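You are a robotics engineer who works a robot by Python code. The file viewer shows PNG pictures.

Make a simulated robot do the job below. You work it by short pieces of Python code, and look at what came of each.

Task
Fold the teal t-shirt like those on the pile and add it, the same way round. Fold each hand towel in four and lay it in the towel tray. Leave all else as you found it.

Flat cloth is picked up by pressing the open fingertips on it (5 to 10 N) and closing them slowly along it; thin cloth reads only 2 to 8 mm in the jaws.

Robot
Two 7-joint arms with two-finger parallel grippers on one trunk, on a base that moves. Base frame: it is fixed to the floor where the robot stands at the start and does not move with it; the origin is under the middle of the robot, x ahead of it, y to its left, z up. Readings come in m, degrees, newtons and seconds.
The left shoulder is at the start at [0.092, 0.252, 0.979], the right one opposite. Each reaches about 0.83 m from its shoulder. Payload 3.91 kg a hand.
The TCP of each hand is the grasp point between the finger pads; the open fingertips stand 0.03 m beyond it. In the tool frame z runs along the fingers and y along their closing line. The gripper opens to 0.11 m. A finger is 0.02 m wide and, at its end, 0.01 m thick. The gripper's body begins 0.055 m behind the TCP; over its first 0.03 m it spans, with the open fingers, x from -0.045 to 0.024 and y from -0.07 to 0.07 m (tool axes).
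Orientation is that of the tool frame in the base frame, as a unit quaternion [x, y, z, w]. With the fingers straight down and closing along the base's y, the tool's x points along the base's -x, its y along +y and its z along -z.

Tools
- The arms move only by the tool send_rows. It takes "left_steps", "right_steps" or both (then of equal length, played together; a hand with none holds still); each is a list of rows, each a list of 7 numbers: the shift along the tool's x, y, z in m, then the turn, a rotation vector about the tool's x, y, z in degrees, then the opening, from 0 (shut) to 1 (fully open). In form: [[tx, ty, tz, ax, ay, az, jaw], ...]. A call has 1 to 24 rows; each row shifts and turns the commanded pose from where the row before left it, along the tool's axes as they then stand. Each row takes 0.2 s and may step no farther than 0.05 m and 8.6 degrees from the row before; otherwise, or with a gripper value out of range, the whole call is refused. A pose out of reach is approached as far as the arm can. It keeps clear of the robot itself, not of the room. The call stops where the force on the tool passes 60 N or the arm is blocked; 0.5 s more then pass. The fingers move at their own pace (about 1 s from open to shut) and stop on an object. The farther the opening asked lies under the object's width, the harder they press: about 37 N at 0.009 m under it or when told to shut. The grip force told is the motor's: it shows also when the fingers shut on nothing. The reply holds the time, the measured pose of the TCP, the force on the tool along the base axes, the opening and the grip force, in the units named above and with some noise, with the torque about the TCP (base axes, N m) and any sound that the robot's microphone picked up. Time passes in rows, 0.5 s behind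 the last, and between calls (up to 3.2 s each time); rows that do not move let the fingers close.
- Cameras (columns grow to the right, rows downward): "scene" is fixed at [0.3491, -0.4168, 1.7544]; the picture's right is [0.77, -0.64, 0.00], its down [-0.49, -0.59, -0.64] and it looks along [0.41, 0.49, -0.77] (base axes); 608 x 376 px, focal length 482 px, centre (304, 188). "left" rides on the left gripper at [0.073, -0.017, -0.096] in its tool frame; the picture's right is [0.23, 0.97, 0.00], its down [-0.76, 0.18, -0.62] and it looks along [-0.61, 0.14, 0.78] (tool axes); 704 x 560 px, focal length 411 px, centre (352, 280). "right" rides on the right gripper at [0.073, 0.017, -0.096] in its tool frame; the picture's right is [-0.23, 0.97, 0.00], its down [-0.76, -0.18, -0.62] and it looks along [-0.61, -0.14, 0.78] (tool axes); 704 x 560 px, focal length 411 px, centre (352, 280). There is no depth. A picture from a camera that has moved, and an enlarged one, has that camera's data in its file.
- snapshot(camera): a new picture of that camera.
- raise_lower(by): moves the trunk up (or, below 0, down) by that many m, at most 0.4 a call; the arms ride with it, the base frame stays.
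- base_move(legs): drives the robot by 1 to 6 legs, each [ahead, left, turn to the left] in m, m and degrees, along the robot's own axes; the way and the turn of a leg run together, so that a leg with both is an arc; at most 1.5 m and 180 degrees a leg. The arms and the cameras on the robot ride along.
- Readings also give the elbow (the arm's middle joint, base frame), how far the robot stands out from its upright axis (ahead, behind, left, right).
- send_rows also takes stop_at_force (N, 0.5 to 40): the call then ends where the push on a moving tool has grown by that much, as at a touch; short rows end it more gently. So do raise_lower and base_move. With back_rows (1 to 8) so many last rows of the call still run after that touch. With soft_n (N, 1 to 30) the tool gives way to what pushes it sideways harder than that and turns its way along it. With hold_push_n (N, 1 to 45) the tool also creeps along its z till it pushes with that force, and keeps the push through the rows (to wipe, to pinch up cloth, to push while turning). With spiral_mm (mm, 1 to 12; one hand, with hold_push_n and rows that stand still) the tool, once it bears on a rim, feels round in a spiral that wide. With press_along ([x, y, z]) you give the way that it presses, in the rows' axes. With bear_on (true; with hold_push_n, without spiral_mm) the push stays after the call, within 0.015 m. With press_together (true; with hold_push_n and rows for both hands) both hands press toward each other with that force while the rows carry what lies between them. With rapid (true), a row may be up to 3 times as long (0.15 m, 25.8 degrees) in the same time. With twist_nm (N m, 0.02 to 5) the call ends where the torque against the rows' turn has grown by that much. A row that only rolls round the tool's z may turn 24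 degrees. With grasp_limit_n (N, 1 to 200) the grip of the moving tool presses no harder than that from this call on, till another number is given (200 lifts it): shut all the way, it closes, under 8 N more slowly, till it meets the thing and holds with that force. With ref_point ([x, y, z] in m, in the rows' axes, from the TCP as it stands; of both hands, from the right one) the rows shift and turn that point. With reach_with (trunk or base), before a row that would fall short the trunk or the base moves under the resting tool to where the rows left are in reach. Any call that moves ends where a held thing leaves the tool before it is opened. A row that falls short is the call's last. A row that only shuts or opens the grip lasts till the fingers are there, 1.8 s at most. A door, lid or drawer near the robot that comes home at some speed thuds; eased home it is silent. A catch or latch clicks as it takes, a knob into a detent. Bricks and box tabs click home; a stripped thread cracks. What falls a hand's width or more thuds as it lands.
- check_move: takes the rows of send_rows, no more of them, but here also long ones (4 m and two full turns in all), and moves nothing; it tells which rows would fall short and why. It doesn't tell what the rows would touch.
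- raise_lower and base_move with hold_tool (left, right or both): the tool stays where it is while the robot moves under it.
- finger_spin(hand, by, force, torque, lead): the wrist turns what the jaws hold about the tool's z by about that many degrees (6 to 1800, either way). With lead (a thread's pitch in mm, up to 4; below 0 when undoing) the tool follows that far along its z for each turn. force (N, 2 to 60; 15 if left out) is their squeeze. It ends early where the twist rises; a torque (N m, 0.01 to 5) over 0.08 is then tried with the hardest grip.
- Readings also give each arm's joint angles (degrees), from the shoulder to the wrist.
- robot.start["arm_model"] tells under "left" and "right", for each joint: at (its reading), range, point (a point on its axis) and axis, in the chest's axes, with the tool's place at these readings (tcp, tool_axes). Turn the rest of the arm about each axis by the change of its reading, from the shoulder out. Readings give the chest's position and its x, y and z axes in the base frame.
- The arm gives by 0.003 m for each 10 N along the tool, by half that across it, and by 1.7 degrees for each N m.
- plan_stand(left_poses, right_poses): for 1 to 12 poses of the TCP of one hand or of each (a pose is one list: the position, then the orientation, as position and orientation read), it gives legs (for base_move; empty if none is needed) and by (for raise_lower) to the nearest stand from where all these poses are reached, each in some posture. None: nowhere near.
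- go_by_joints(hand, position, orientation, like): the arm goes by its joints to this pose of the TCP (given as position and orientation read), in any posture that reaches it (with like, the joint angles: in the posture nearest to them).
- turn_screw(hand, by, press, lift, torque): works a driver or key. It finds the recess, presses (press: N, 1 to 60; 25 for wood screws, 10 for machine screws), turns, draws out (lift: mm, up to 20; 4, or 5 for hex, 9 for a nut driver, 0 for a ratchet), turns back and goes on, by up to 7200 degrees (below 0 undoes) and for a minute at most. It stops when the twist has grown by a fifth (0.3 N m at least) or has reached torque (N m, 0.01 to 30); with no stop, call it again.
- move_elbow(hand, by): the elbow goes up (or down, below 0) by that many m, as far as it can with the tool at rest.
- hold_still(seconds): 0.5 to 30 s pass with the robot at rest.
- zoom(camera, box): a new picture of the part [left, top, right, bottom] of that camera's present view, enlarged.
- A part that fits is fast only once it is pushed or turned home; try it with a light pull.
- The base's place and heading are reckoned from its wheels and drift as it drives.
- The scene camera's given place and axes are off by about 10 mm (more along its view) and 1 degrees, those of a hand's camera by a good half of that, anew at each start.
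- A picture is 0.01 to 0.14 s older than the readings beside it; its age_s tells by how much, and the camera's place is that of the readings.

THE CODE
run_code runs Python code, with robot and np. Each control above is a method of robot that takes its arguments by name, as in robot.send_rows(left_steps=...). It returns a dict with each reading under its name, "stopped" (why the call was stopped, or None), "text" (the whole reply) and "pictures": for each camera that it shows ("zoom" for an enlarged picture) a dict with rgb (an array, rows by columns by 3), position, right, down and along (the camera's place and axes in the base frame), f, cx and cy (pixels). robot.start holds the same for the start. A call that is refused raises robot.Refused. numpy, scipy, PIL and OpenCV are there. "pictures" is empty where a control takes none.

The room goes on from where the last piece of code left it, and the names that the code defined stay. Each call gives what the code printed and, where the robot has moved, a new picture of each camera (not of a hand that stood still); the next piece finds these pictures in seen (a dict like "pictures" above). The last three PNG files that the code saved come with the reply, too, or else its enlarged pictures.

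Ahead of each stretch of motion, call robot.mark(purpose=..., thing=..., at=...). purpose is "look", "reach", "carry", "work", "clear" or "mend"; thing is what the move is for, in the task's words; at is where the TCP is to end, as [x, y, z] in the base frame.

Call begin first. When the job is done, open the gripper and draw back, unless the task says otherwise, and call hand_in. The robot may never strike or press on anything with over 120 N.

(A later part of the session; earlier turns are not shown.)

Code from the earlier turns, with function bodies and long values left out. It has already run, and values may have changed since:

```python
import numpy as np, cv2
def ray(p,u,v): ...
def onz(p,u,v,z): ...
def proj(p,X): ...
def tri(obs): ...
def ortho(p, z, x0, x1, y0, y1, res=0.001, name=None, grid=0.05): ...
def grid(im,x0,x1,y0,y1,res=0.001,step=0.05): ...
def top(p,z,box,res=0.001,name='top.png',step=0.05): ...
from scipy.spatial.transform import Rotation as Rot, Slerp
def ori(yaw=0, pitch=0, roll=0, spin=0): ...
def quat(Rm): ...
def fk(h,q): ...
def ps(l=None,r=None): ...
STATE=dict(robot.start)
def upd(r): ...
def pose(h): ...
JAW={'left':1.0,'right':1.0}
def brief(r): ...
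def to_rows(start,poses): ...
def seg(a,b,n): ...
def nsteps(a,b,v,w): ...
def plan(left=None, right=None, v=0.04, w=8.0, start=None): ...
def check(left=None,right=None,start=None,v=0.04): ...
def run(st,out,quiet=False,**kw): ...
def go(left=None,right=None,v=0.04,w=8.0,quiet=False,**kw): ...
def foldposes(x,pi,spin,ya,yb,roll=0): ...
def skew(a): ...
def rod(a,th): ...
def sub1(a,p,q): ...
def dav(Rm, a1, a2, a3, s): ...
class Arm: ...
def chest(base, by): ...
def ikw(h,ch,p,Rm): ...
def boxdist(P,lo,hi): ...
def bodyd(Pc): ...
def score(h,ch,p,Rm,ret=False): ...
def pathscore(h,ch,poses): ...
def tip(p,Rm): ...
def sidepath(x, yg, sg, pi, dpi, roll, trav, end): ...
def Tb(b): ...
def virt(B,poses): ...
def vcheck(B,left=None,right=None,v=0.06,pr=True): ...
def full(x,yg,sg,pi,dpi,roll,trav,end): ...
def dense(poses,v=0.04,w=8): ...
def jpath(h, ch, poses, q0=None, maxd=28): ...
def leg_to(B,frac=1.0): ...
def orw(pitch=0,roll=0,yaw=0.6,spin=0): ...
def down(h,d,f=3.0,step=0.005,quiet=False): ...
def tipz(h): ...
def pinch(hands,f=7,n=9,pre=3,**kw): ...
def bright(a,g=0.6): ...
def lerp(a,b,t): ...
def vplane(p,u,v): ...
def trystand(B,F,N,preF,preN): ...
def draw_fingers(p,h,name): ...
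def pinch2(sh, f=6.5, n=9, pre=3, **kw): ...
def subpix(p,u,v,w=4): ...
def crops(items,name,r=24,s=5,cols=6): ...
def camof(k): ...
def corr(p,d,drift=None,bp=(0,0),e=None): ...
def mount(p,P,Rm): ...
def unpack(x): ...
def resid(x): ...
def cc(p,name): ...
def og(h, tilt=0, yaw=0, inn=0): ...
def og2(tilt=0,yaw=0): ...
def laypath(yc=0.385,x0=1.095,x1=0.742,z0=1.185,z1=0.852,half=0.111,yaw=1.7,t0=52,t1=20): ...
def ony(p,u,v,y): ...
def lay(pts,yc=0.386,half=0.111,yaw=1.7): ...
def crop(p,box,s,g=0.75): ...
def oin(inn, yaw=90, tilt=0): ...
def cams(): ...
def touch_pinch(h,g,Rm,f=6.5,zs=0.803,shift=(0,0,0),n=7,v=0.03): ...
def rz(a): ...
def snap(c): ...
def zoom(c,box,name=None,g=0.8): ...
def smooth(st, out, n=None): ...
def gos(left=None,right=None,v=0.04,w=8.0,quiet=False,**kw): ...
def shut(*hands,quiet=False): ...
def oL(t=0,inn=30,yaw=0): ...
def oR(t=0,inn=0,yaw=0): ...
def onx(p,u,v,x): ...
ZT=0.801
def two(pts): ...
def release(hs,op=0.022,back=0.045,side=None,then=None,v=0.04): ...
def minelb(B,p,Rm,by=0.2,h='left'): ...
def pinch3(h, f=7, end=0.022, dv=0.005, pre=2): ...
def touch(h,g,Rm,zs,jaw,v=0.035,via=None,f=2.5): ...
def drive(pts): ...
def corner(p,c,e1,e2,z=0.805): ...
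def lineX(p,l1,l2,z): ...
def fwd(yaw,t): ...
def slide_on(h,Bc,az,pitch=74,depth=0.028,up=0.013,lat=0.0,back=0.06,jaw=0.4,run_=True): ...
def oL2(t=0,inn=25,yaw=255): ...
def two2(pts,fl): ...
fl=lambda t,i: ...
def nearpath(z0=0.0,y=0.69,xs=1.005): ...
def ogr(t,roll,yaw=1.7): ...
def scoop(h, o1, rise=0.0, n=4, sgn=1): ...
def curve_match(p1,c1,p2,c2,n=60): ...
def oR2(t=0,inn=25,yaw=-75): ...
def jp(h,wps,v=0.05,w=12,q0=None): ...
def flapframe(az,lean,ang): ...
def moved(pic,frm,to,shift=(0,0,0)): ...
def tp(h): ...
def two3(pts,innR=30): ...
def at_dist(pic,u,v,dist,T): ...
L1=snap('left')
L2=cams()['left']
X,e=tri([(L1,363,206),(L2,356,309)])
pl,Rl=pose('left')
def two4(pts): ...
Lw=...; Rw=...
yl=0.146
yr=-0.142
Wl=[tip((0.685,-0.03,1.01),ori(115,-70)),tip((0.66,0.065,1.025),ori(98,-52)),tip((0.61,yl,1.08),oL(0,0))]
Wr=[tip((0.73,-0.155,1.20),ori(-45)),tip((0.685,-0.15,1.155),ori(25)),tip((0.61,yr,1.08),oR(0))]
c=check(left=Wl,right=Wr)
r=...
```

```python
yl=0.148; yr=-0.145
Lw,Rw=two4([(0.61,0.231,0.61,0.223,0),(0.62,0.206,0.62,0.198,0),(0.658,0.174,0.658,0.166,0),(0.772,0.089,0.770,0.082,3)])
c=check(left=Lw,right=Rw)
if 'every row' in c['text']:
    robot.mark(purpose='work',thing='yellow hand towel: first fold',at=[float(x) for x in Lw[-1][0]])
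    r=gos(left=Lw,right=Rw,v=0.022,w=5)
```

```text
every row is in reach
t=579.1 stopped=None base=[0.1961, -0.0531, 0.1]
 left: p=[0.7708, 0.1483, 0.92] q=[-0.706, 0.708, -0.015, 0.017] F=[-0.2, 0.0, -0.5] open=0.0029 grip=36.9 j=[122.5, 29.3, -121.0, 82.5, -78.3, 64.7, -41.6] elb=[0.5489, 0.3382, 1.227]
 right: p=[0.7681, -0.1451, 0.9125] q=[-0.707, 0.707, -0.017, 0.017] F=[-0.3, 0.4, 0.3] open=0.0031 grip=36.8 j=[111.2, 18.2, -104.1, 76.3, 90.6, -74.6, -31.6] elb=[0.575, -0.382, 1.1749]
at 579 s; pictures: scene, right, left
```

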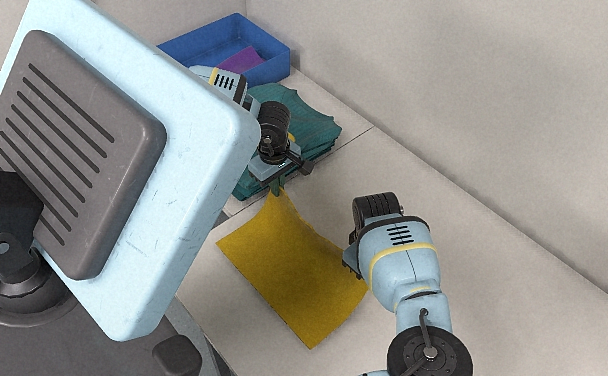

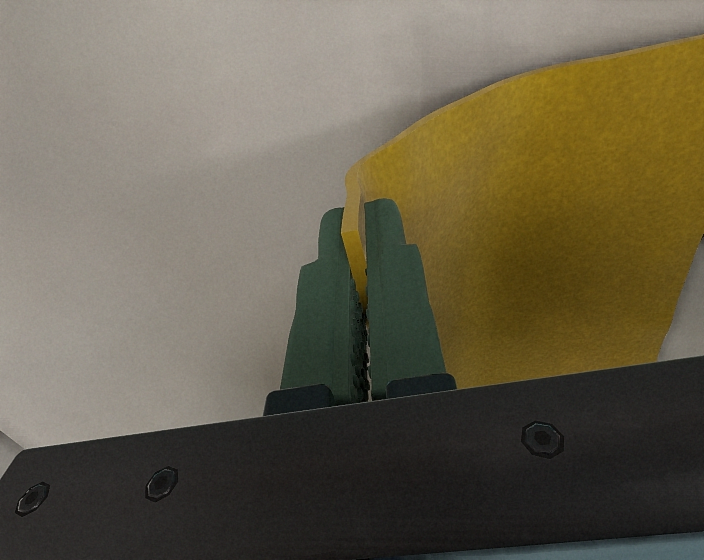

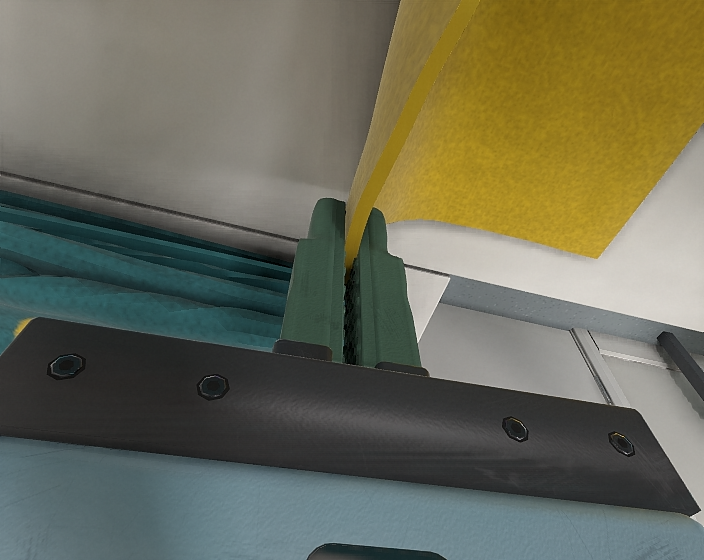

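```python
C=cams()
print(onz(C['left'],597,259,ZT+0.005), onz(C['left'],704,124,ZT+0.005))
print(onz(C['right'],702,237,ZT+0.005),onz(C['right'],659,360,ZT+0.005),onz(C['right'],704,35,ZT+0.005),onz(C['right'],560,65,ZT+0.005))
print(onz(C['scene'],216,243,ZT+0.005),onz(C['scene'],310,349,ZT+0.005))
```

```text
[0.607 0.181 0.806] [0.604 0.095 0.806]
[ 0.603 -0.058  0.806] [0.603 0.046 0.806] [ 0.629 -0.162  0.806] [ 0.683 -0.163  0.806]
[0.606 0.188 0.806] [ 0.614 -0.146  0.806]
at 579 s; pictures: none, as the robot has not moved
```

```python
yl=0.154; yr=-0.142
Lb,Rb=two4([(0.728,0.092,0.729,0.088,14),(0.675,0.062,0.679,0.06,28),(0.631,0.018,0.638,0.018,38)])
c=check(left=Lb,right=Rb)
if 'every row' in c['text']:
    robot.mark(purpose='work',thing='yellow hand towel: first fold',at=[float(x) for x in Lb[-1][0]])
    r=gos(left=Lb,right=Rb,v=0.022,w=5)
```

```text
every row is in reach
t=582.9 stopped=None base=[0.196, -0.053, 0.1]
 left: p=[0.6123, 0.1536, 0.8426] q=[0.669, -0.667, 0.234, -0.23] F=[-0.1, -0.6, -0.3] open=0.0029 grip=36.7 j=[104.6, 47.3, -125.5, 132.2, -163.8, 72.7, 19.5] elb=[0.4891, 0.426, 1.1369]
 right: p=[0.6191, -0.142, 0.8427] q=[0.67, -0.667, 0.23, -0.231] F=[-0.4, 0.7, 0.6] open=0.0031 grip=36.7 j=[105.3, 22.5, -122.5, 123.3, 27.6, -81.1, 29.3] elb=[0.5629, -0.4101, 1.133]
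at 583 s; pictures: scene, right, left
```

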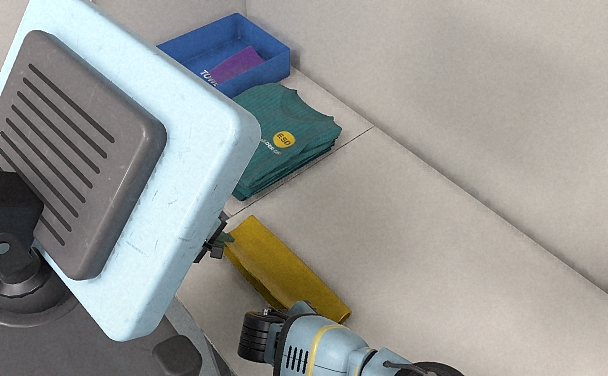

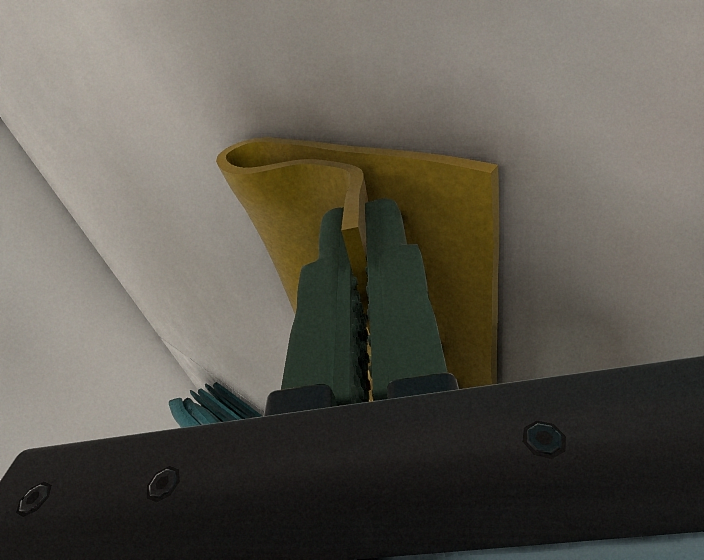

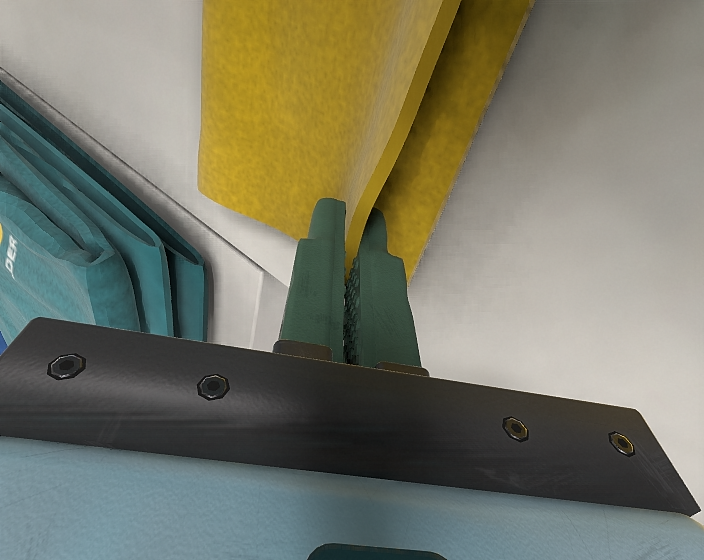

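```python
thenL=[(*tip((0.615,0.10,0.90),ori(65,0,-18)),0.3),(*tip((0.665,-0.115,0.885),ori(0)),0.052/0.11)]
thenR=[(*tip((0.58,-0.24,0.92),oR(28)),0.3),(*tip((0.62,-0.37,1.0),ori(60,15)),0.45)]
robot.mark(purpose='clear',thing='yellow hand towel',at=[float(x) for x in thenL[-1][0]])
r=release(['left','right'],op=0.026,back=0.042,side={'left':[-0.014,0,-0.005],'right':[-0.016,0,-0.006]},then={'left':thenL,'right':thenR},v=0.035)
Z1=zoom('scene',(190,170,410,376),'z1.png',g=0.7)
```

```text
right hand would fall short: row 10 (row 10: joint 4 at its end (1 is at the shoulder); short by 0.024 m and 2.0 degrees; another posture of the arm reaches the last pose; with reach_with the robot looks for a place from which the rows are in reach)
at 583 s; pictures: scene, z1.png
```

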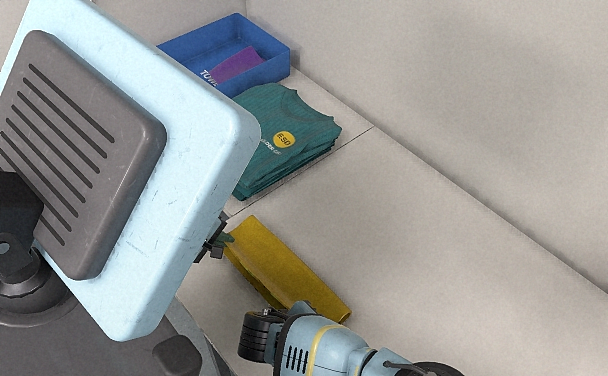

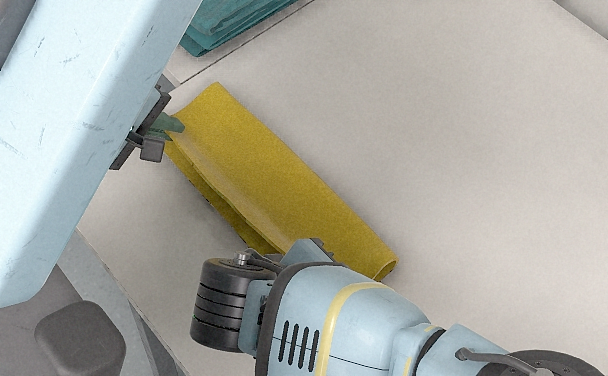

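```python
thenR=[(*tip((0.615,-0.23,0.91),oR(16)),0.3),(*tip((0.66,-0.38,1.0),ori(70,10)),0.45)]
r=release(['left','right'],op=0.026,back=0.042,side={'left':[-0.014,0,-0.005],'right':[-0.016,0,-0.006]},then={'left':thenL,'right':thenR},v=0.035)
Z1=zoom('scene',(190,170,410,376),'z1.png',g=0.7)
```

```text
every row is in reach
t=587.8 stopped=None base=[0.196, -0.0531, 0.1]
 left: p=[0.6655, -0.1155, 0.9131] q=[0.001, 1.0, 0.003, -0.001] F=[-0.3, -0.1, -0.7] open=0.0519 grip=0.1 j=[116.6, -1.1, -111.0, 80.4, -81.1, 70.5, -101.2] elb=[0.5809, 0.1641, 1.2031]
 right: p=[0.658, -0.3857, 1.03] q=[-0.571, 0.817, 0.049, 0.071] F=[-0.2, 0.3, 0.8] open=0.048 grip=0.0 j=[132.2, 66.9, -109.3, 110.9, 101.8, -78.1, -28.0] elb=[0.3997, -0.601, 1.2299]
at 588 s; pictures: scene, right, left, z1.png
```

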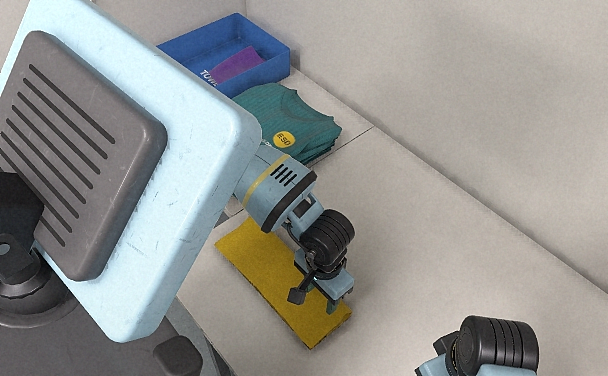

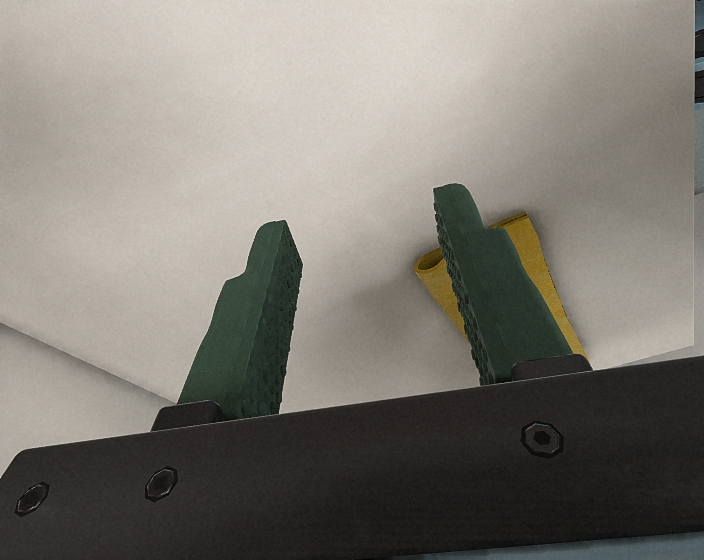

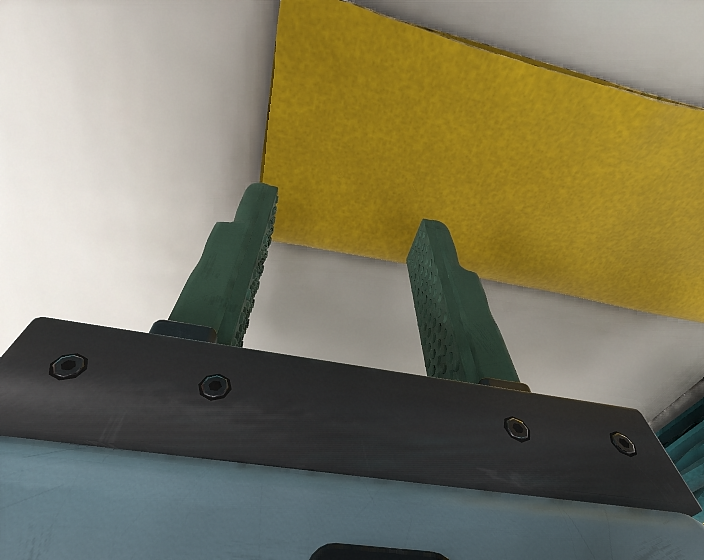

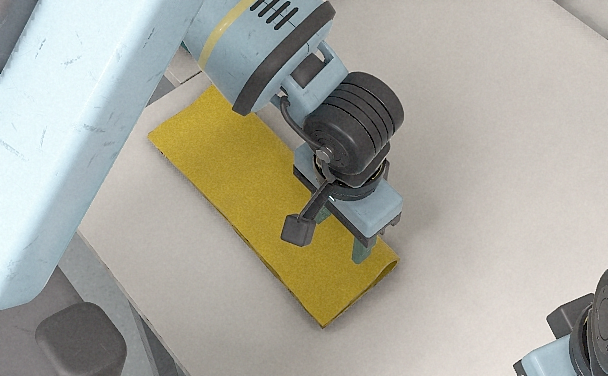

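```python
C=cams()
for uv in [(279,5),(270,100),(262,175),(280,243),(400,262),(700,321),(345,2),(500,52),(700,107)]: print(uv,onz(C['left'],*uv,ZT+0.008))
print(onz(C['scene'],216,243,ZT+0.005),onz(C['scene'],310,349,ZT+0.005))
```

```text
(279, 5) [ 0.611 -0.157  0.809]
(270, 100) [ 0.65  -0.156  0.809]
(262, 175) [ 0.689 -0.156  0.809]
(280, 243) [ 0.73  -0.142  0.809]
(400, 262) [ 0.727 -0.067  0.809]
(700, 321) [0.729 0.155 0.809]
(345, 2) [ 0.603 -0.13   0.809]
(500, 52) [ 0.606 -0.058  0.809]
(700, 107) [0.605 0.048 0.809]
[0.606 0.188 0.806] [ 0.614 -0.146  0.806]
at 588 s; pictures: none, as the robot has not moved
```

```python
g=(0.667,-0.157+0.010+0.025)
robot.mark(purpose='reach',thing='end of the half-folded yellow hand towel',at=[g[0],g[1],ZT+0.036])
touch('left',g,ori(0),ZT+0.007,0.050/0.11,v=0.025)
r=pinch3('left',f=6,end=0.024)
```

```text
touch (array([ 0.668, -0.122,  0.808]), np.float64(0.8080806602127376)) True
t=597.9 stopped=None base=[0.1961, -0.053, 0.1]
 left: p=[0.667, -0.1212, 0.8363] q=[-0.003, 1.0, -0.002, 0.0] F=[0.0, 1.8, 6.9] open=0.0095 grip=35.7 j=[108.7, -4.5, -115.8, 73.4, -85.2, 64.5, -102.3] elb=[0.5778, 0.1451, 1.1549]
 right: p=[0.6576, -0.3854, 1.0299] q=[-0.571, 0.817, 0.049, 0.071] F=[-0.3, 0.2, 0.4] open=0.048 grip=0.0 j=[132.0, 66.9, -109.4, 110.9, 101.8, -78.0, -28.0] elb=[0.3997, -0.601, 1.2299]
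at 598 s; pictures: scene, left
```

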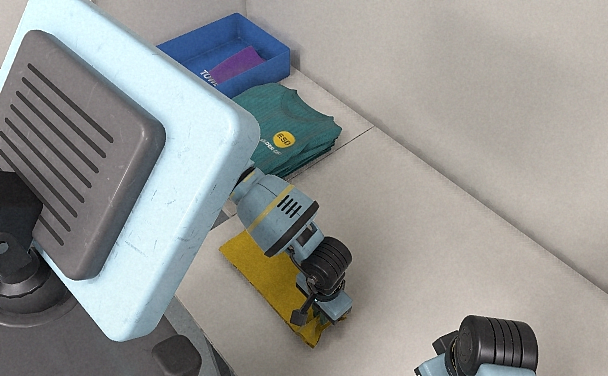

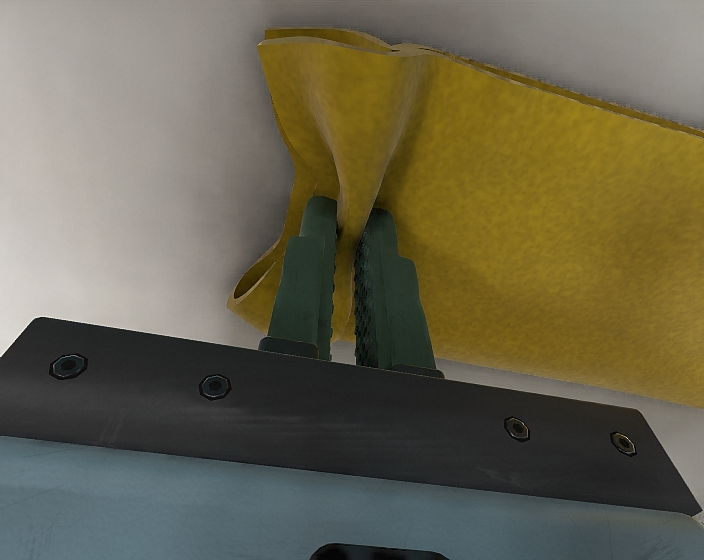

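```python
print(onz(cams()['scene'],219,247,ZT+0.005))
def oF(r,yaw=0): return ori(yaw,0,-r)   # fingers point to -y by r
W=[tip((0.667,-0.105,ZT+0.035),oF(0)),tip((0.667,-0.06,ZT+0.08),oF(0)),tip((0.667,0.0,ZT+0.102),oF(8)),tip((0.667,0.055,ZT+0.078),oF(22)),tip((0.667,0.092,ZT+0.045),oF(32))]
c=check(left=W+[tip((0.667,0.11,ZT+0.022),oF(38))])
if 'every row' in c['text']:
    robot.mark(purpose='work',thing='yellow hand towel: second fold',at=[0.667,0.128,0.847])
    r=gos(left=W,v=0.02,w=5)
    Z1=zoom('scene',(190,190,330,330),'z1.png',g=0.7)
```

```text
[0.605 0.174 0.806]
every row is in reach
t=603.9 stopped=None base=[0.196, -0.0531, 0.1]
 left: p=[0.6685, 0.1075, 0.8696] q=[0.0, 0.962, -0.274, -0.004] F=[-0.2, -0.4, -0.3] open=0.009 grip=34.8 j=[104.1, 48.6, -107.0, 102.4, -75.2, 44.8, -137.8] elb=[0.4871, 0.4292, 1.1451]
 right: p=[0.6579, -0.3855, 1.0297] q=[-0.571, 0.817, 0.049, 0.071] F=[-0.3, 0.3, 0.7] open=0.048 grip=0.0 j=[131.9, 66.9, -109.4, 110.9, 101.7, -77.9, -28.0] elb=[0.3997, -0.601, 1.2299]
at 604 s; pictures: scene, left, z1.png
```

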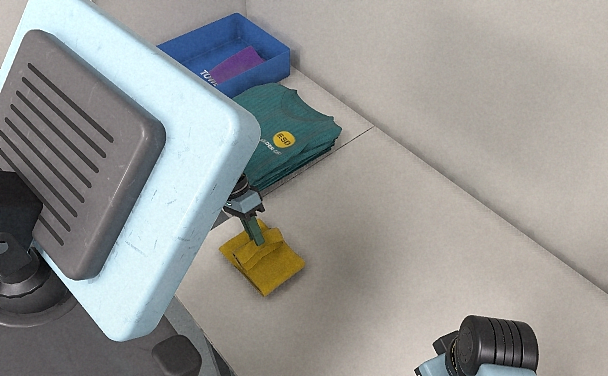

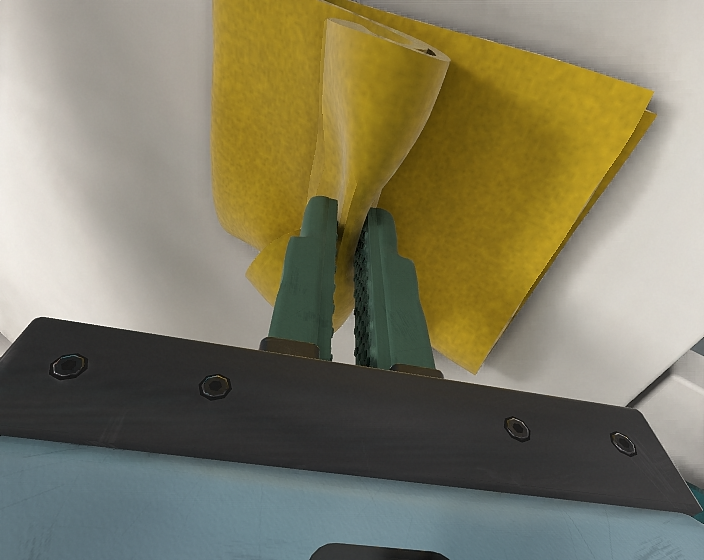

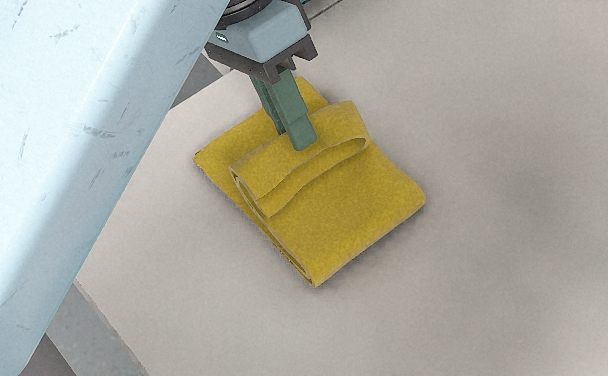

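```python
C=cams()
for uv,z in [((653,91),0.008),((657,113),0.004),((476,373),0.007),((560,265),0.006),((214,5),0.015),((212,120),0.015),((218,220),0.015),((400,12),0.008)]: print(uv,onz(C['left'],*uv,ZT+z))
```

```text
(653, 91) [0.601 0.159 0.809]
(657, 113) [0.606 0.164 0.805]
(476, 373) [0.73  0.161 0.808]
(560, 265) [0.663 0.165 0.807]
(214, 5) [ 0.62  -0.008  0.816]
(212, 120) [ 0.669 -0.007  0.816]
(218, 220) [ 0.724 -0.     0.816]
(400, 12) [0.602 0.074 0.809]
at 604 s; pictures: none, as the robot has not moved
```

```python
Rm=oF(40); p0,_=tip((0.667,0.103,ZT+0.024),Rm)
up=Rm[:,1]*np.sign(Rm[2,1]); op=0.036
p1=p0+up*(op-0.009)/2
W=[(p0,Rm,0.0),(p0,Rm,0.0),(p1,Rm,op/0.11),(p1,Rm,op/0.11),(p1,Rm,op/0.11),(p1+[0,0.07,0.004],Rm,op/0.11),(*tip((0.667,0.165,ZT+0.075),oF(20)),0.45),(*tip((0.667,0.125,ZT+0.085),ori(0)),0.06/0.11)]
c=check(left=W)
if 'every row' in c['text']:
    robot.mark(purpose='work',thing='yellow hand towel: second fold',at=[float(x) for x in p0])
    r=go(left=W[:2],v=0.012,w=4,quiet=True)
    robot.mark(purpose='clear',thing='yellow hand towel',at=[float(x) for x in W[-1][0]])
    r=go(left=W[2:],v=[0.02,0.02,0.02,0.012,0.025,0.025],w=6)
    Z1=zoom('scene',(190,190,330,330),'z1.png',g=0.7)
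```

```text
every row is in reach
t=608.8 stopped=None base=[0.196, -0.0531, 0.1]
 left: p=[0.6673, 0.1247, 0.9159] q=[0.0, 1.0, -0.001, 0.0] F=[-0.4, -0.1, -0.2] open=0.0601 grip=0.0 j=[118.7, 38.7, -110.9, 107.2, -90.1, 72.3, -112.6] elb=[0.5271, 0.3841, 1.1989]
 right: p=[0.658, -0.3856, 1.0295] q=[-0.571, 0.817, 0.049, 0.071] F=[-0.2, 0.4, 0.4] open=0.048 grip=0.0 j=[133.3, 67.2, -108.9, 111.3, 102.2, -78.8, -27.8] elb=[0.4, -0.6019, 1.2251]
at 609 s; pictures: scene, left, z1.png
```

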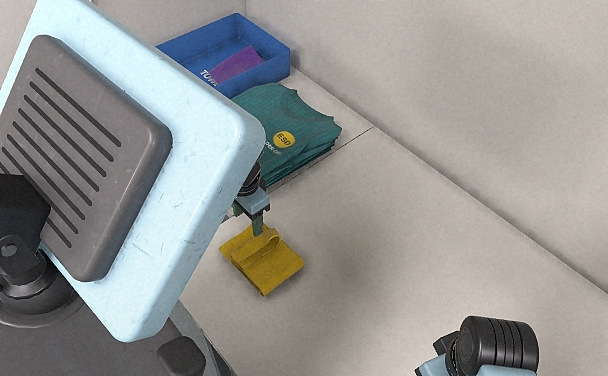

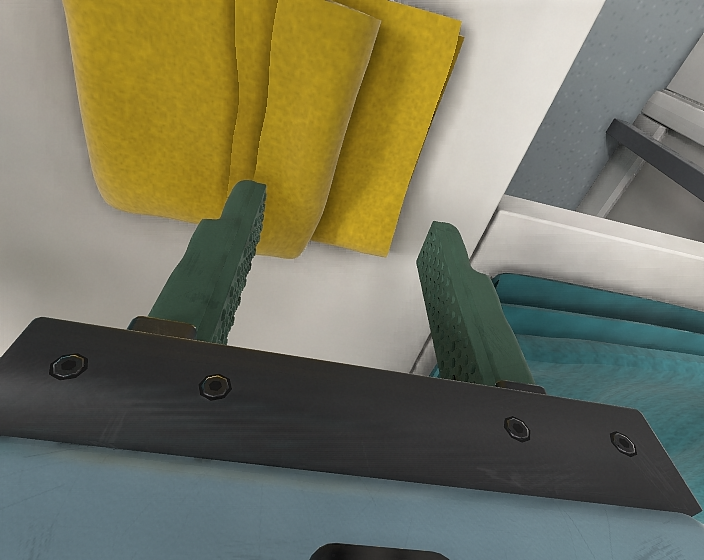

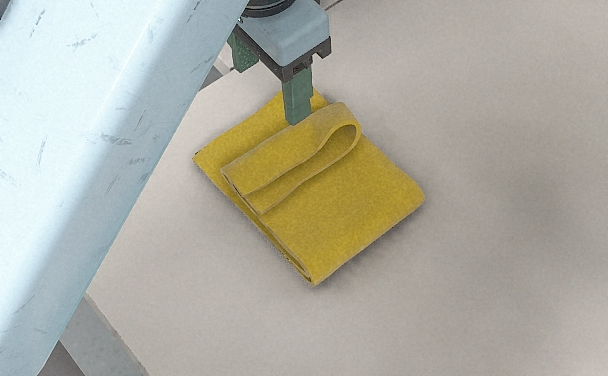

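```python
L1=cams()['left']; Z1=zoom('scene',(215,215,315,305),'z1.png',g=0.7)
for uv,z in [((236,10),0.02),((238,100),0.02),((230,190),0.02),((275,10),0.025),((265,110),0.03),((257,175),0.035),((380,22),0.025),((350,130),0.025),((302,255),0.025),((388,255),0.007),((460,22),0.008),((75,90),0.018),((105,205),0.018)]: print(uv,onz(L1,*uv,ZT+z))
```

```text
(236, 10) [0.617 0.067 0.821]
(238, 100) [0.652 0.07  0.821]
(230, 190) [0.698 0.069 0.821]
(275, 10) [0.613 0.083 0.826]
(265, 110) [0.65  0.084 0.831]
(257, 175) [0.679 0.084 0.836]
(380, 22) [0.607 0.124 0.826]
(350, 130) [0.652 0.122 0.826]
(302, 255) [0.727 0.112 0.826]
(388, 255) [0.727 0.164 0.808]
(460, 22) [0.601 0.16  0.809]
(75, 90) [ 0.665 -0.003  0.819]
(105, 205) [0.724 0.003 0.819]
at 609 s; pictures: z1.png
```

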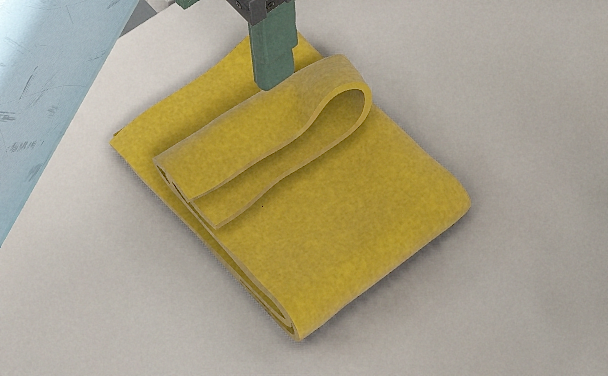

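```python
Rm=ori(0)
def fing(y,z): return tip((0.675,y+0.055,z),Rm)+(1.0,)   # y of the right-hand finger's pad
W=[fing(0.058,ZT+0.05),fing(0.058,ZT+0.016),fing(0.058,ZT+0.016),fing(0.10,ZT+0.017),fing(0.135,ZT+0.021),fing(0.15,ZT+0.035),tip((0.667,0.14,ZT+0.085),Rm)+(0.065/0.11,)]
c=check(left=W)
if 'every row' in c['text']:
    robot.mark(purpose='mend',thing='turned-back hem of the yellow hand towel',at=[0.675,0.205,ZT+0.065])
    r=go(left=W,v=[0.012,0.01,0.01,0.008,0.008,0.01,0.025])
    Z1=zoom('scene',(205,205,315,305),'z1.png',g=0.7)
```

```text
every row is in reach
t=615.1 stopped=None base=[0.196, -0.0531, 0.1]
 left: p=[0.6663, 0.1396, 0.9166] q=[0.001, 1.0, 0.003, -0.002] F=[-0.4, -0.4, -0.4] open=0.0649 grip=0.1 j=[119.7, 40.8, -111.5, 107.9, -89.8, 72.7, -114.1] elb=[0.5208, 0.394, 1.1997]
 right: p=[0.658, -0.3855, 1.0296] q=[-0.571, 0.817, 0.049, 0.071] F=[-0.2, 0.3, 0.7] open=0.048 grip=0.1 j=[133.6, 67.3, -108.7, 111.4, 102.3, -79.1, -27.8] elb=[0.4002, -0.602, 1.2241]
at 615 s; pictures: scene, left, z1.png
```

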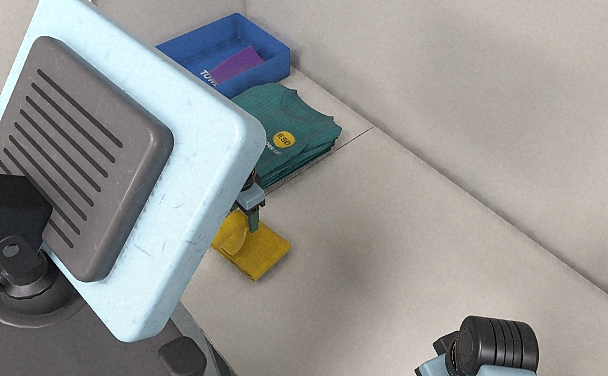

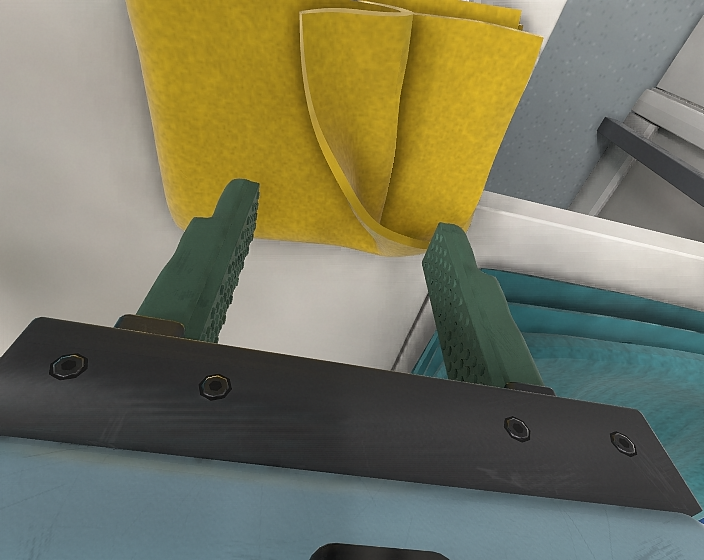

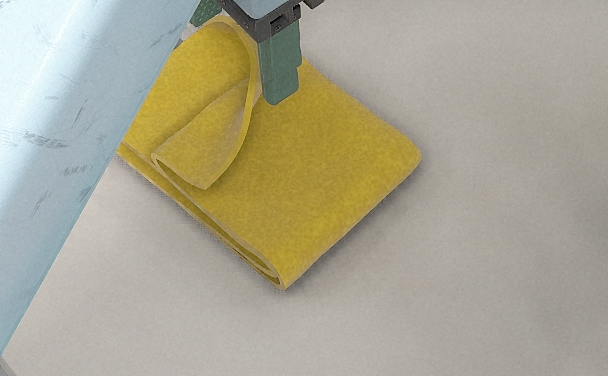

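```python
L1=cams()['left']
curve_match(L1,[(301,12),(303,70),(313,120),(335,170),(360,210),(385,232),(425,247)],Z1,[(205,189),(228,165),(245,135),(253,95),(252,55),(240,28),(215,17),(190,30)],n=200)
print(tri([(L1,301,12),(Z1,205,189)]),tri([(L1,411,13),(Z1,152,156)]),tri([(L1,178,225),(Z1,421,155)]))
for uv,z in [((543,38),0.014),((521,10),0.008),((468,228),0.014),((128,0),0.018),((178,225),0.015),((411,13),0.02),((301,12),0.022)]: print(uv,onz(L1,*uv,ZT+z))
```

```text
(301, 12) [0.608 0.11  0.847] 0.7 (205, 189)
(303, 70) [0.626 0.114 0.849] 0.5 (227, 166)
(313, 120) [0.642 0.121 0.853] 0.3 (242, 141)
(335, 170) [0.658 0.133 0.86 ] 0.3 (251, 107)
(360, 210) [0.669 0.146 0.867] 0.2 (253, 76)
(385, 232) [0.678 0.16  0.865] 0.2 (252, 56)
(425, 247) [0.646 0.158 0.925] 0.4 (200, 25)
(array([0.608, 0.11 , 0.847]), [array([ 0.2, -0.4]), array([ 0.2, -0.1])]) (array([0.598, 0.149, 0.846]), [array([ 2.9, -4.1]), array([ 2.6, -0.6])]) (array([0.726, 0.059, 0.824]), [array([0.9, 5.9]), array([-2.6,  4.7])])
(543, 38) [0.597 0.212 0.815]
(521, 10) [0.59  0.2   0.809]
(468, 228) [0.694 0.218 0.815]
(128, 0) [0.623 0.039 0.819]
(178, 225) [0.728 0.056 0.816]
(411, 13) [0.601 0.152 0.821]
(301, 12) [0.611 0.108 0.823]
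at 615 s; pictures: none, as the robot has not moved
```

```python
Rm=ori(0); j=0.066/0.11
def fing(y,z,x=0.632): return tip((x,y+0.033,z),Rm)+(j,)
W=[fing(0.098,ZT+0.05),fing(0.098,ZT+0.0205),fing(0.098,ZT+0.0205),fing(0.15,ZT+0.022),fing(0.185,ZT+0.028),fing(0.19,ZT+0.045),tip((0.66,0.175,ZT+0.085),Rm)+(j,)]
c=check(left=W)
if 'every row' in c['text']:
    robot.mark(purpose='mend',thing='turned-back corner of the yellow hand towel',at=[0.632,0.218,ZT+0.058])
    r=go(left=W,v=[0.018,0.01,0.01,0.01,0.01,0.012,0.025])
    Z1=zoom('scene',(195,195,315,305),'z1.png',g=0.7)
```

```text
every row is in reach
t=620.0 stopped=None base=[0.196, -0.0531, 0.1]
 left: p=[0.6603, 0.1754, 0.9163] q=[0.0, 1.0, -0.001, 0.001] F=[-0.3, -0.4, -0.3] open=0.0649 grip=0.1 j=[121.2, 46.5, -113.8, 110.3, -90.4, 71.4, -117.5] elb=[0.499, 0.42, 1.2041]
 right: p=[0.658, -0.3857, 1.0295] q=[-0.571, 0.817, 0.049, 0.071] F=[-0.4, 0.2, 0.3] open=0.048 grip=0.1 j=[133.4, 67.2, -108.8, 111.3, 102.2, -79.0, -27.8] elb=[0.4002, -0.602, 1.2241]
at 620 s; pictures: scene, left, z1.png
```

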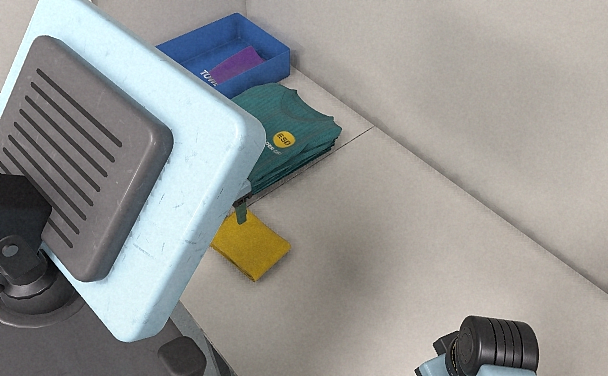

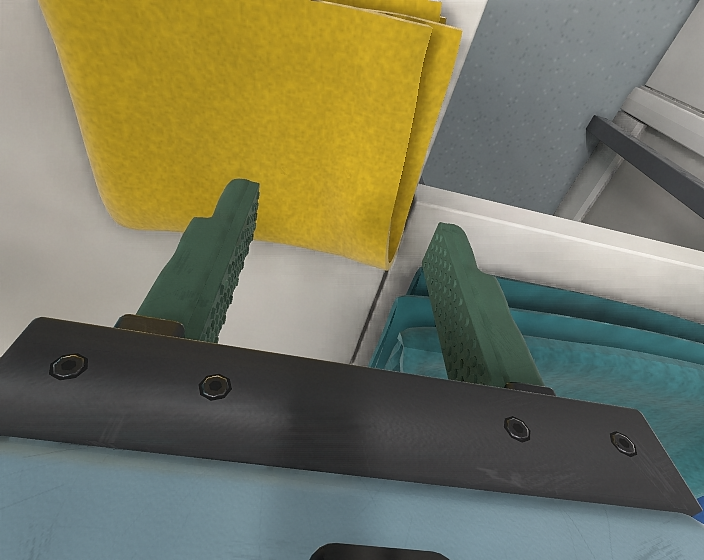

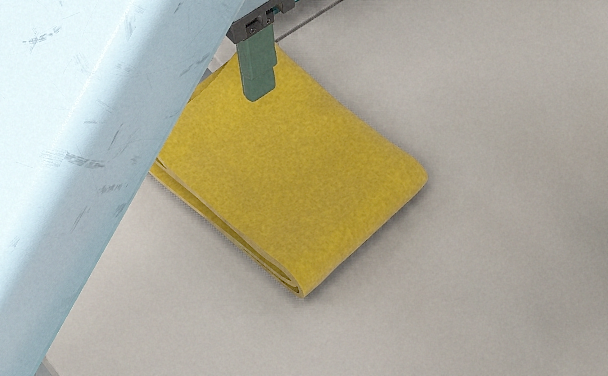

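```python
L1=cams()['left']
for uv,z in [((487,0),0),((452,95),0),((421,183),0),((560,212),0),((704,240),0),((385,272),0),((350,362),0),((431,26),0.016),((461,29),0.012),((441,2),0.008),((388,268),0.014),((40,0),0.018),((112,220),0.015)]: print(uv,onz(L1,*uv,ZT+z))
Rg=oF(80)
ge=tip((0.595,0.231,ZT+0.007),Rg); pre=(ge[0]-0.05*Rg[:,2],Rg)
c=check(left=[tip((0.605,0.19,ZT+0.02),ori(0)),tip((0.60,0.26,ZT+0.07),oF(25)),tip((0.595,0.305,ZT+0.04),oF(65)),pre,ge,tip((0.595,0.235,ZT+0.06),oF(65)),tip((0.62,0.2,ZT+0.2),oF(20)),tip((0.72,0.15,1.08),og2(15,1.7))])
q0=np.array(STATE['left_joint angles'])
jp('left',[tip((0.605,0.19,ZT+0.02),ori(0)),tip((0.60,0.26,ZT+0.07),oF(25)),tip((0.595,0.305,ZT+0.04),oF(65)),pre,ge],q0=q0)
```

```text
(487, 0) [0.584 0.221 0.801]
(452, 95) [0.625 0.221 0.801]
(421, 183) [0.673 0.221 0.801]
(560, 212) [0.672 0.309 0.801]
(704, 240) [0.669 0.408 0.801]
(385, 272) [0.739 0.219 0.801]
(350, 362) [0.833 0.217 0.801]
(431, 26) [0.598 0.197 0.817]
(461, 29) [0.596 0.211 0.813]
(441, 2) [0.589 0.2   0.809]
(388, 268) [0.726 0.216 0.815]
(40, 0) [0.626 0.04  0.819]
(112, 220) [0.728 0.054 0.816]
left hand would fall short: row 8, 9, 10, 11, 12 (row 8: joint 6, 7 at its end (1 is at the shoulder); short by 0.008 m and 3.0 degrees; another posture of the arm reaches the last pose; with reach_with the robot looks for a place from which the rows are in reach)
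score -1.0
[-53. 136.  59. 109.  93. -66.  62.] [0.5  0.41 1.23 0.66 0.18 1.11]
[-54. 135.  53. 114.  88. -61.  66.] [0.5  0.42 1.22 0.63 0.18 1.07]
[-55. 135.  47. 118.  82. -56.  71.] [0.49 0.42 1.21 0.6  0.19 1.04]
[-47. 128.  40. 118.  91. -48.  59.] [0.46 0.45 1.23 0.6  0.25 1.05]
[-27. 153.  -0. 117.  -5.  16. 165.] [0.49 0.35 1.35 0.6  0.3  1.06]
[-24. 140.  -1. 114.  -9.  26. 160.] [0.45 0.41 1.33 0.6  0.35 1.07]
[-27. 130.   2. 108.  -6.  34. 151.] [0.43 0.45 1.29 0.6  0.4  1.04]
[-35. 120.   9. 100.  -6.  44. 146.] [0.41 0.48 1.25 0.6  0.44 1.01]
[-46. 116.  18.  92.  -1.  55. 138.] [0.4  0.5  1.21 0.6  0.47 0.97]
[-59. 115.  27.  82.   7.  67. 130.] [0.4  0.49 1.18 0.6  0.5  0.93]
[-68. 120.  29.  76.  16.  74. 123.] [0.42 0.48 1.15 0.6  0.5  0.89]
[-77. 124.  32.  69.  24.  82. 118.] [0.44 0.47 1.12 0.6  0.5  0.85]
[-76. 128.  29.  76.  29.  75. 114.] [0.46 0.45 1.12 0.6  0.45 0.85]
at 620 s; pictures: scene
```

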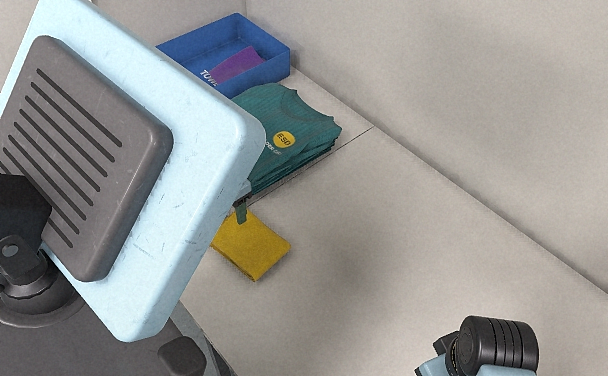

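```python
for yaw,roll,x in [(0,60,0.60),(0,65,0.60),(8,68,0.60),(0,70,0.60)]:
    Rg=oF(roll,yaw); ge=tip((x,0.222,ZT+0.011),Rg); pre=(ge[0]-0.035*Rg[:,2],Rg)
    print(yaw,roll); c=check(left=[tip((x,0.19,ZT+0.02),ori(0)),tip((x,0.235,ZT+0.08),oF(25,yaw/2)),pre,ge,tip((x,0.225,ZT+0.07),oF(50,yaw)),tip((0.62,0.2,ZT+0.2),oF(20)),tip((0.72,0.15,1.08),og2(15,1.7))])
```

```text
0 60
left hand would fall short: row 10 (row 10: joint 7 at its end (1 is at the shoulder); short by 0.008 m and 2.0 degrees; another posture of the arm reaches the last pose; with reach_with the robot looks for a place from which the rows are in reach)
0 65
left hand would fall short: row 10, 11 (row 10: joint 7 at its end (1 is at the shoulder); short by 0.011 m and 6.0 degrees; another posture of the arm reaches the last pose; with reach_with the robot looks for a place from which the rows are in reach)
8 68
left hand would fall short: row 10 (row 10: joint 7 at its end (1 is at the shoulder); short by 0.01 m and 2.0 degrees; another posture of the arm reaches the last pose; with reach_with the robot looks for a place from which the rows are in reach)
0 70
left hand would fall short: row 9, 10 (row 9: joint 7 at its end (1 is at the shoulder); short by 0.005 m and 3.0 degrees; another posture of the arm reaches the last pose; with reach_with the robot looks for a place from which the rows are in reach)
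at 620 s; pictures: scene
```

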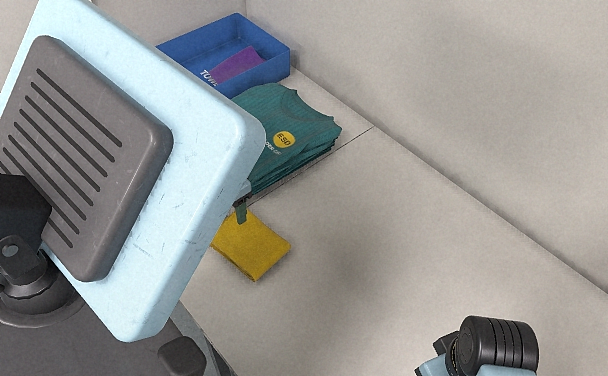

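```python
yaw=15
E1=np.array([0.60,0.255]); ax=np.array([np.sin(np.radians(yaw)),-np.cos(np.radians(yaw))])
P1=E1+0.092*ax; G=E1+0.034*ax
for roll in (58,62):
    Rg=oF(roll,yaw); ge=tip((*G,ZT+0.012),Rg); pre=(ge[0]-0.03*Rg[:,2],Rg)
    c=check(left=[tip((0.661,0.115,ZT+0.016),ori(0)),tip((*P1,ZT+0.016),ori(yaw)),tip((*(P1-0.02*ax),ZT+0.06),oF(8,yaw)),tip((*(G-0.02*ax),ZT+0.075),oF(35,yaw)),pre,ge,tip((*G,ZT+0.07),oF(48,yaw)),tip((0.62,0.19,ZT+0.2),oF(15,25)),tip((0.72,0.15,1.08),og2(15,1.7))])
print(P1,G)
```

```text
every row is in reach
every row is in reach
[0.624 0.166] [0.609 0.222]
at 620 s; pictures: scene
```

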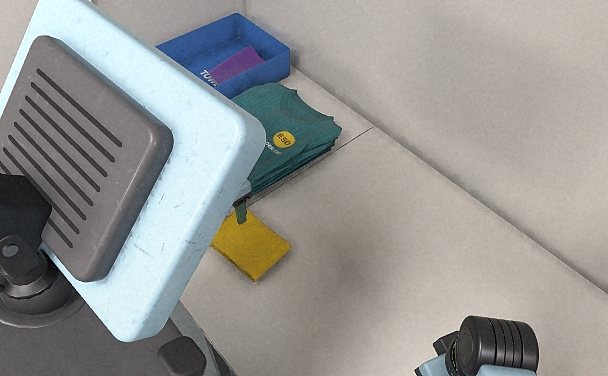

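```python
robot.mark(purpose='work',thing='folded yellow hand towel: slide its end over the table edge',at=[float(P1[0]),float(P1[1]),ZT+0.044])
touch('left',(0.662,0.115),ori(0),ZT+0.016,0.07/0.11,v=0.025,f=2.5)
z=tp('left')[2]
r=go(left=[tip((0.635,0.132,z),ori(7)),tip((*P1,z),ori(yaw))],v=0.008,w=2.5,hold_push_n=3.5)
```

```text
touch (array([0.662, 0.115, 0.816]), np.float64(0.8157)) True
t=625.4 stopped=None base=[0.196, -0.053, 0.1]
 left: p=[0.6244, 0.1655, 0.8448] q=[-0.128, 0.992, -0.004, 0.001] F=[0.5, -1.8, 3.7] open=0.07 grip=0.0 j=[112.5, 45.8, -116.7, 113.5, -101.1, 65.3, -95.3] elb=[0.502, 0.418, 1.166]
 right: p=[0.6577, -0.3856, 1.0297] q=[-0.571, 0.817, 0.049, 0.071] F=[-0.2, 0.2, 0.6] open=0.048 grip=0.0 j=[133.2, 67.2, -108.9, 111.3, 102.2, -78.8, -27.8] elb=[0.3999, -0.6018, 1.225]
at 625 s; pictures: scene, left
```

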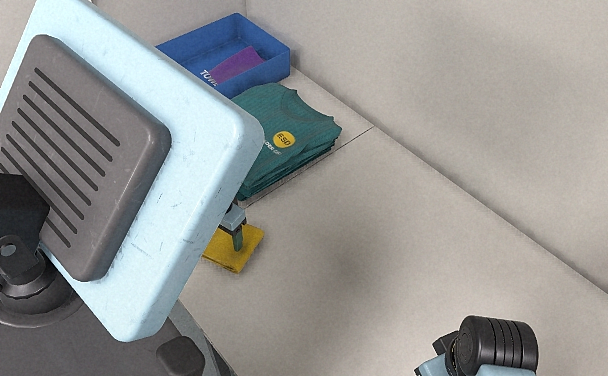

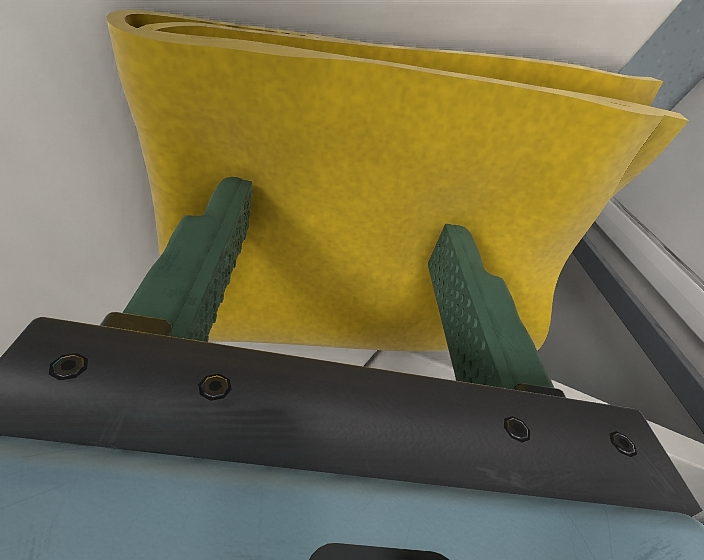

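```python
Rg=oF(60,yaw); ge=tip((*G,ZT+0.012),Rg); pre=tip((*(G-0.045*ax),ZT+0.012),Rg)
W=[tip((*P1,ZT+0.05),ori(yaw))+(0.7,),tip((*(G-0.0*ax),ZT+0.075),oF(22,yaw))+(0.9,),tip((*(G-0.045*ax),ZT+0.05),oF(48,yaw))+(0.9,),pre+(0.9,)]
c=check(left=W+[ge])
if 'every row' in c['text']:
    robot.mark(purpose='reach',thing='open end of the folded yellow hand towel',at=[float(x) for x in ge[0]])
    r=gos(left=W,v=0.025,w=5.5)
```

```text
every row is in reach
t=632.3 stopped=None base=[0.196, -0.0531, 0.1]
 left: p=[0.5895, 0.2922, 0.8265] q=[-0.114, 0.859, -0.495, 0.062] F=[0.0, -0.4, 0.2] open=0.099 grip=0.1 j=[12.8, 43.2, 7.7, 97.6, -77.4, 78.3, -171.2] elb=[0.2399, 0.4281, 0.9369]
 right: p=[0.6579, -0.3855, 1.0296] q=[-0.571, 0.817, 0.049, 0.071] F=[-0.3, 0.2, 0.4] open=0.048 grip=0.2 j=[133.3, 67.2, -108.8, 111.3, 102.2, -78.9, -27.8] elb=[0.3999, -0.6018, 1.225]
at 632 s; pictures: scene, left
```

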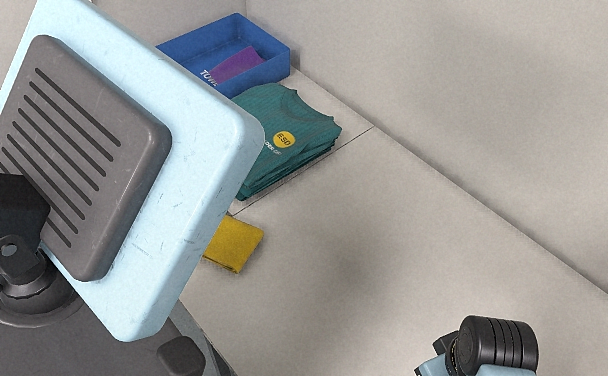

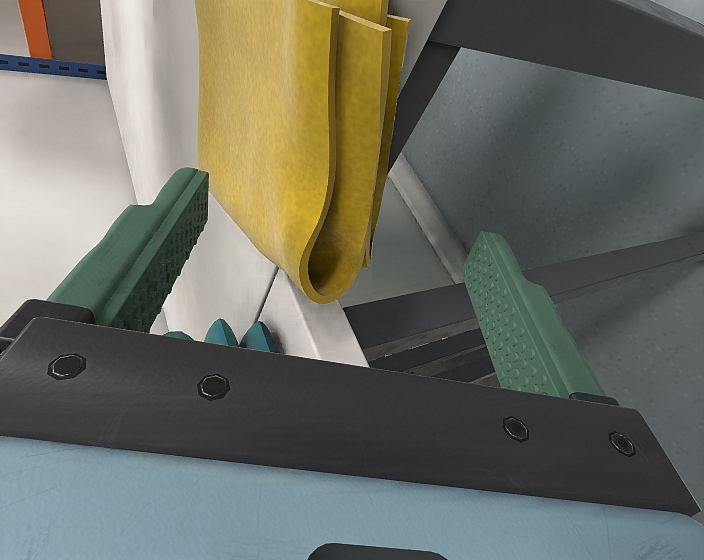

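```python
L2=cams()['left']; p,Rm=pose('left')
Lp=moved(L2,(p,Rm),(np.array([0.6244,0.1655,0.8448]),Rot.from_quat([-0.128,0.992,-0.004,0.001]).as_matrix()))
for a,b in [((665,115),(335,8)),((687,119),(389,29)),((662,81),(409,20)),((535,349),(322,302))]:
    X,e=tri([(Lp,*a),(L2,*b)]); print(X,e,'beyond G',-(X[:2]-G)@ax)
print(onz(L2,447,0,ZT),onz(L2,278,268,ZT))
ZL=zoom('left',(250,0,480,320),'z2.png',g=0.7)
```

```text
[0.542 0.23  0.821] [array([ 2.9, -5.2]), array([-1.5,  5.5])] beyond G 0.024635244367109083
[0.538 0.245 0.81 ] [array([ 2.9, -4.9]), array([-2. ,  5.8])] beyond G 0.040230699954321
[0.535 0.237 0.799] [array([-1.4,  2.5]), array([ 0.9, -2.9])] beyond G 0.03341339487171294
[0.641 0.275 0.812] [array([-0.4, -6. ]), array([-4.5,  4.5])] beyond G 0.04281021955333413
[0.524 0.251 0.801] [0.686 0.221 0.801]
at 632 s; pictures: z2.png
```

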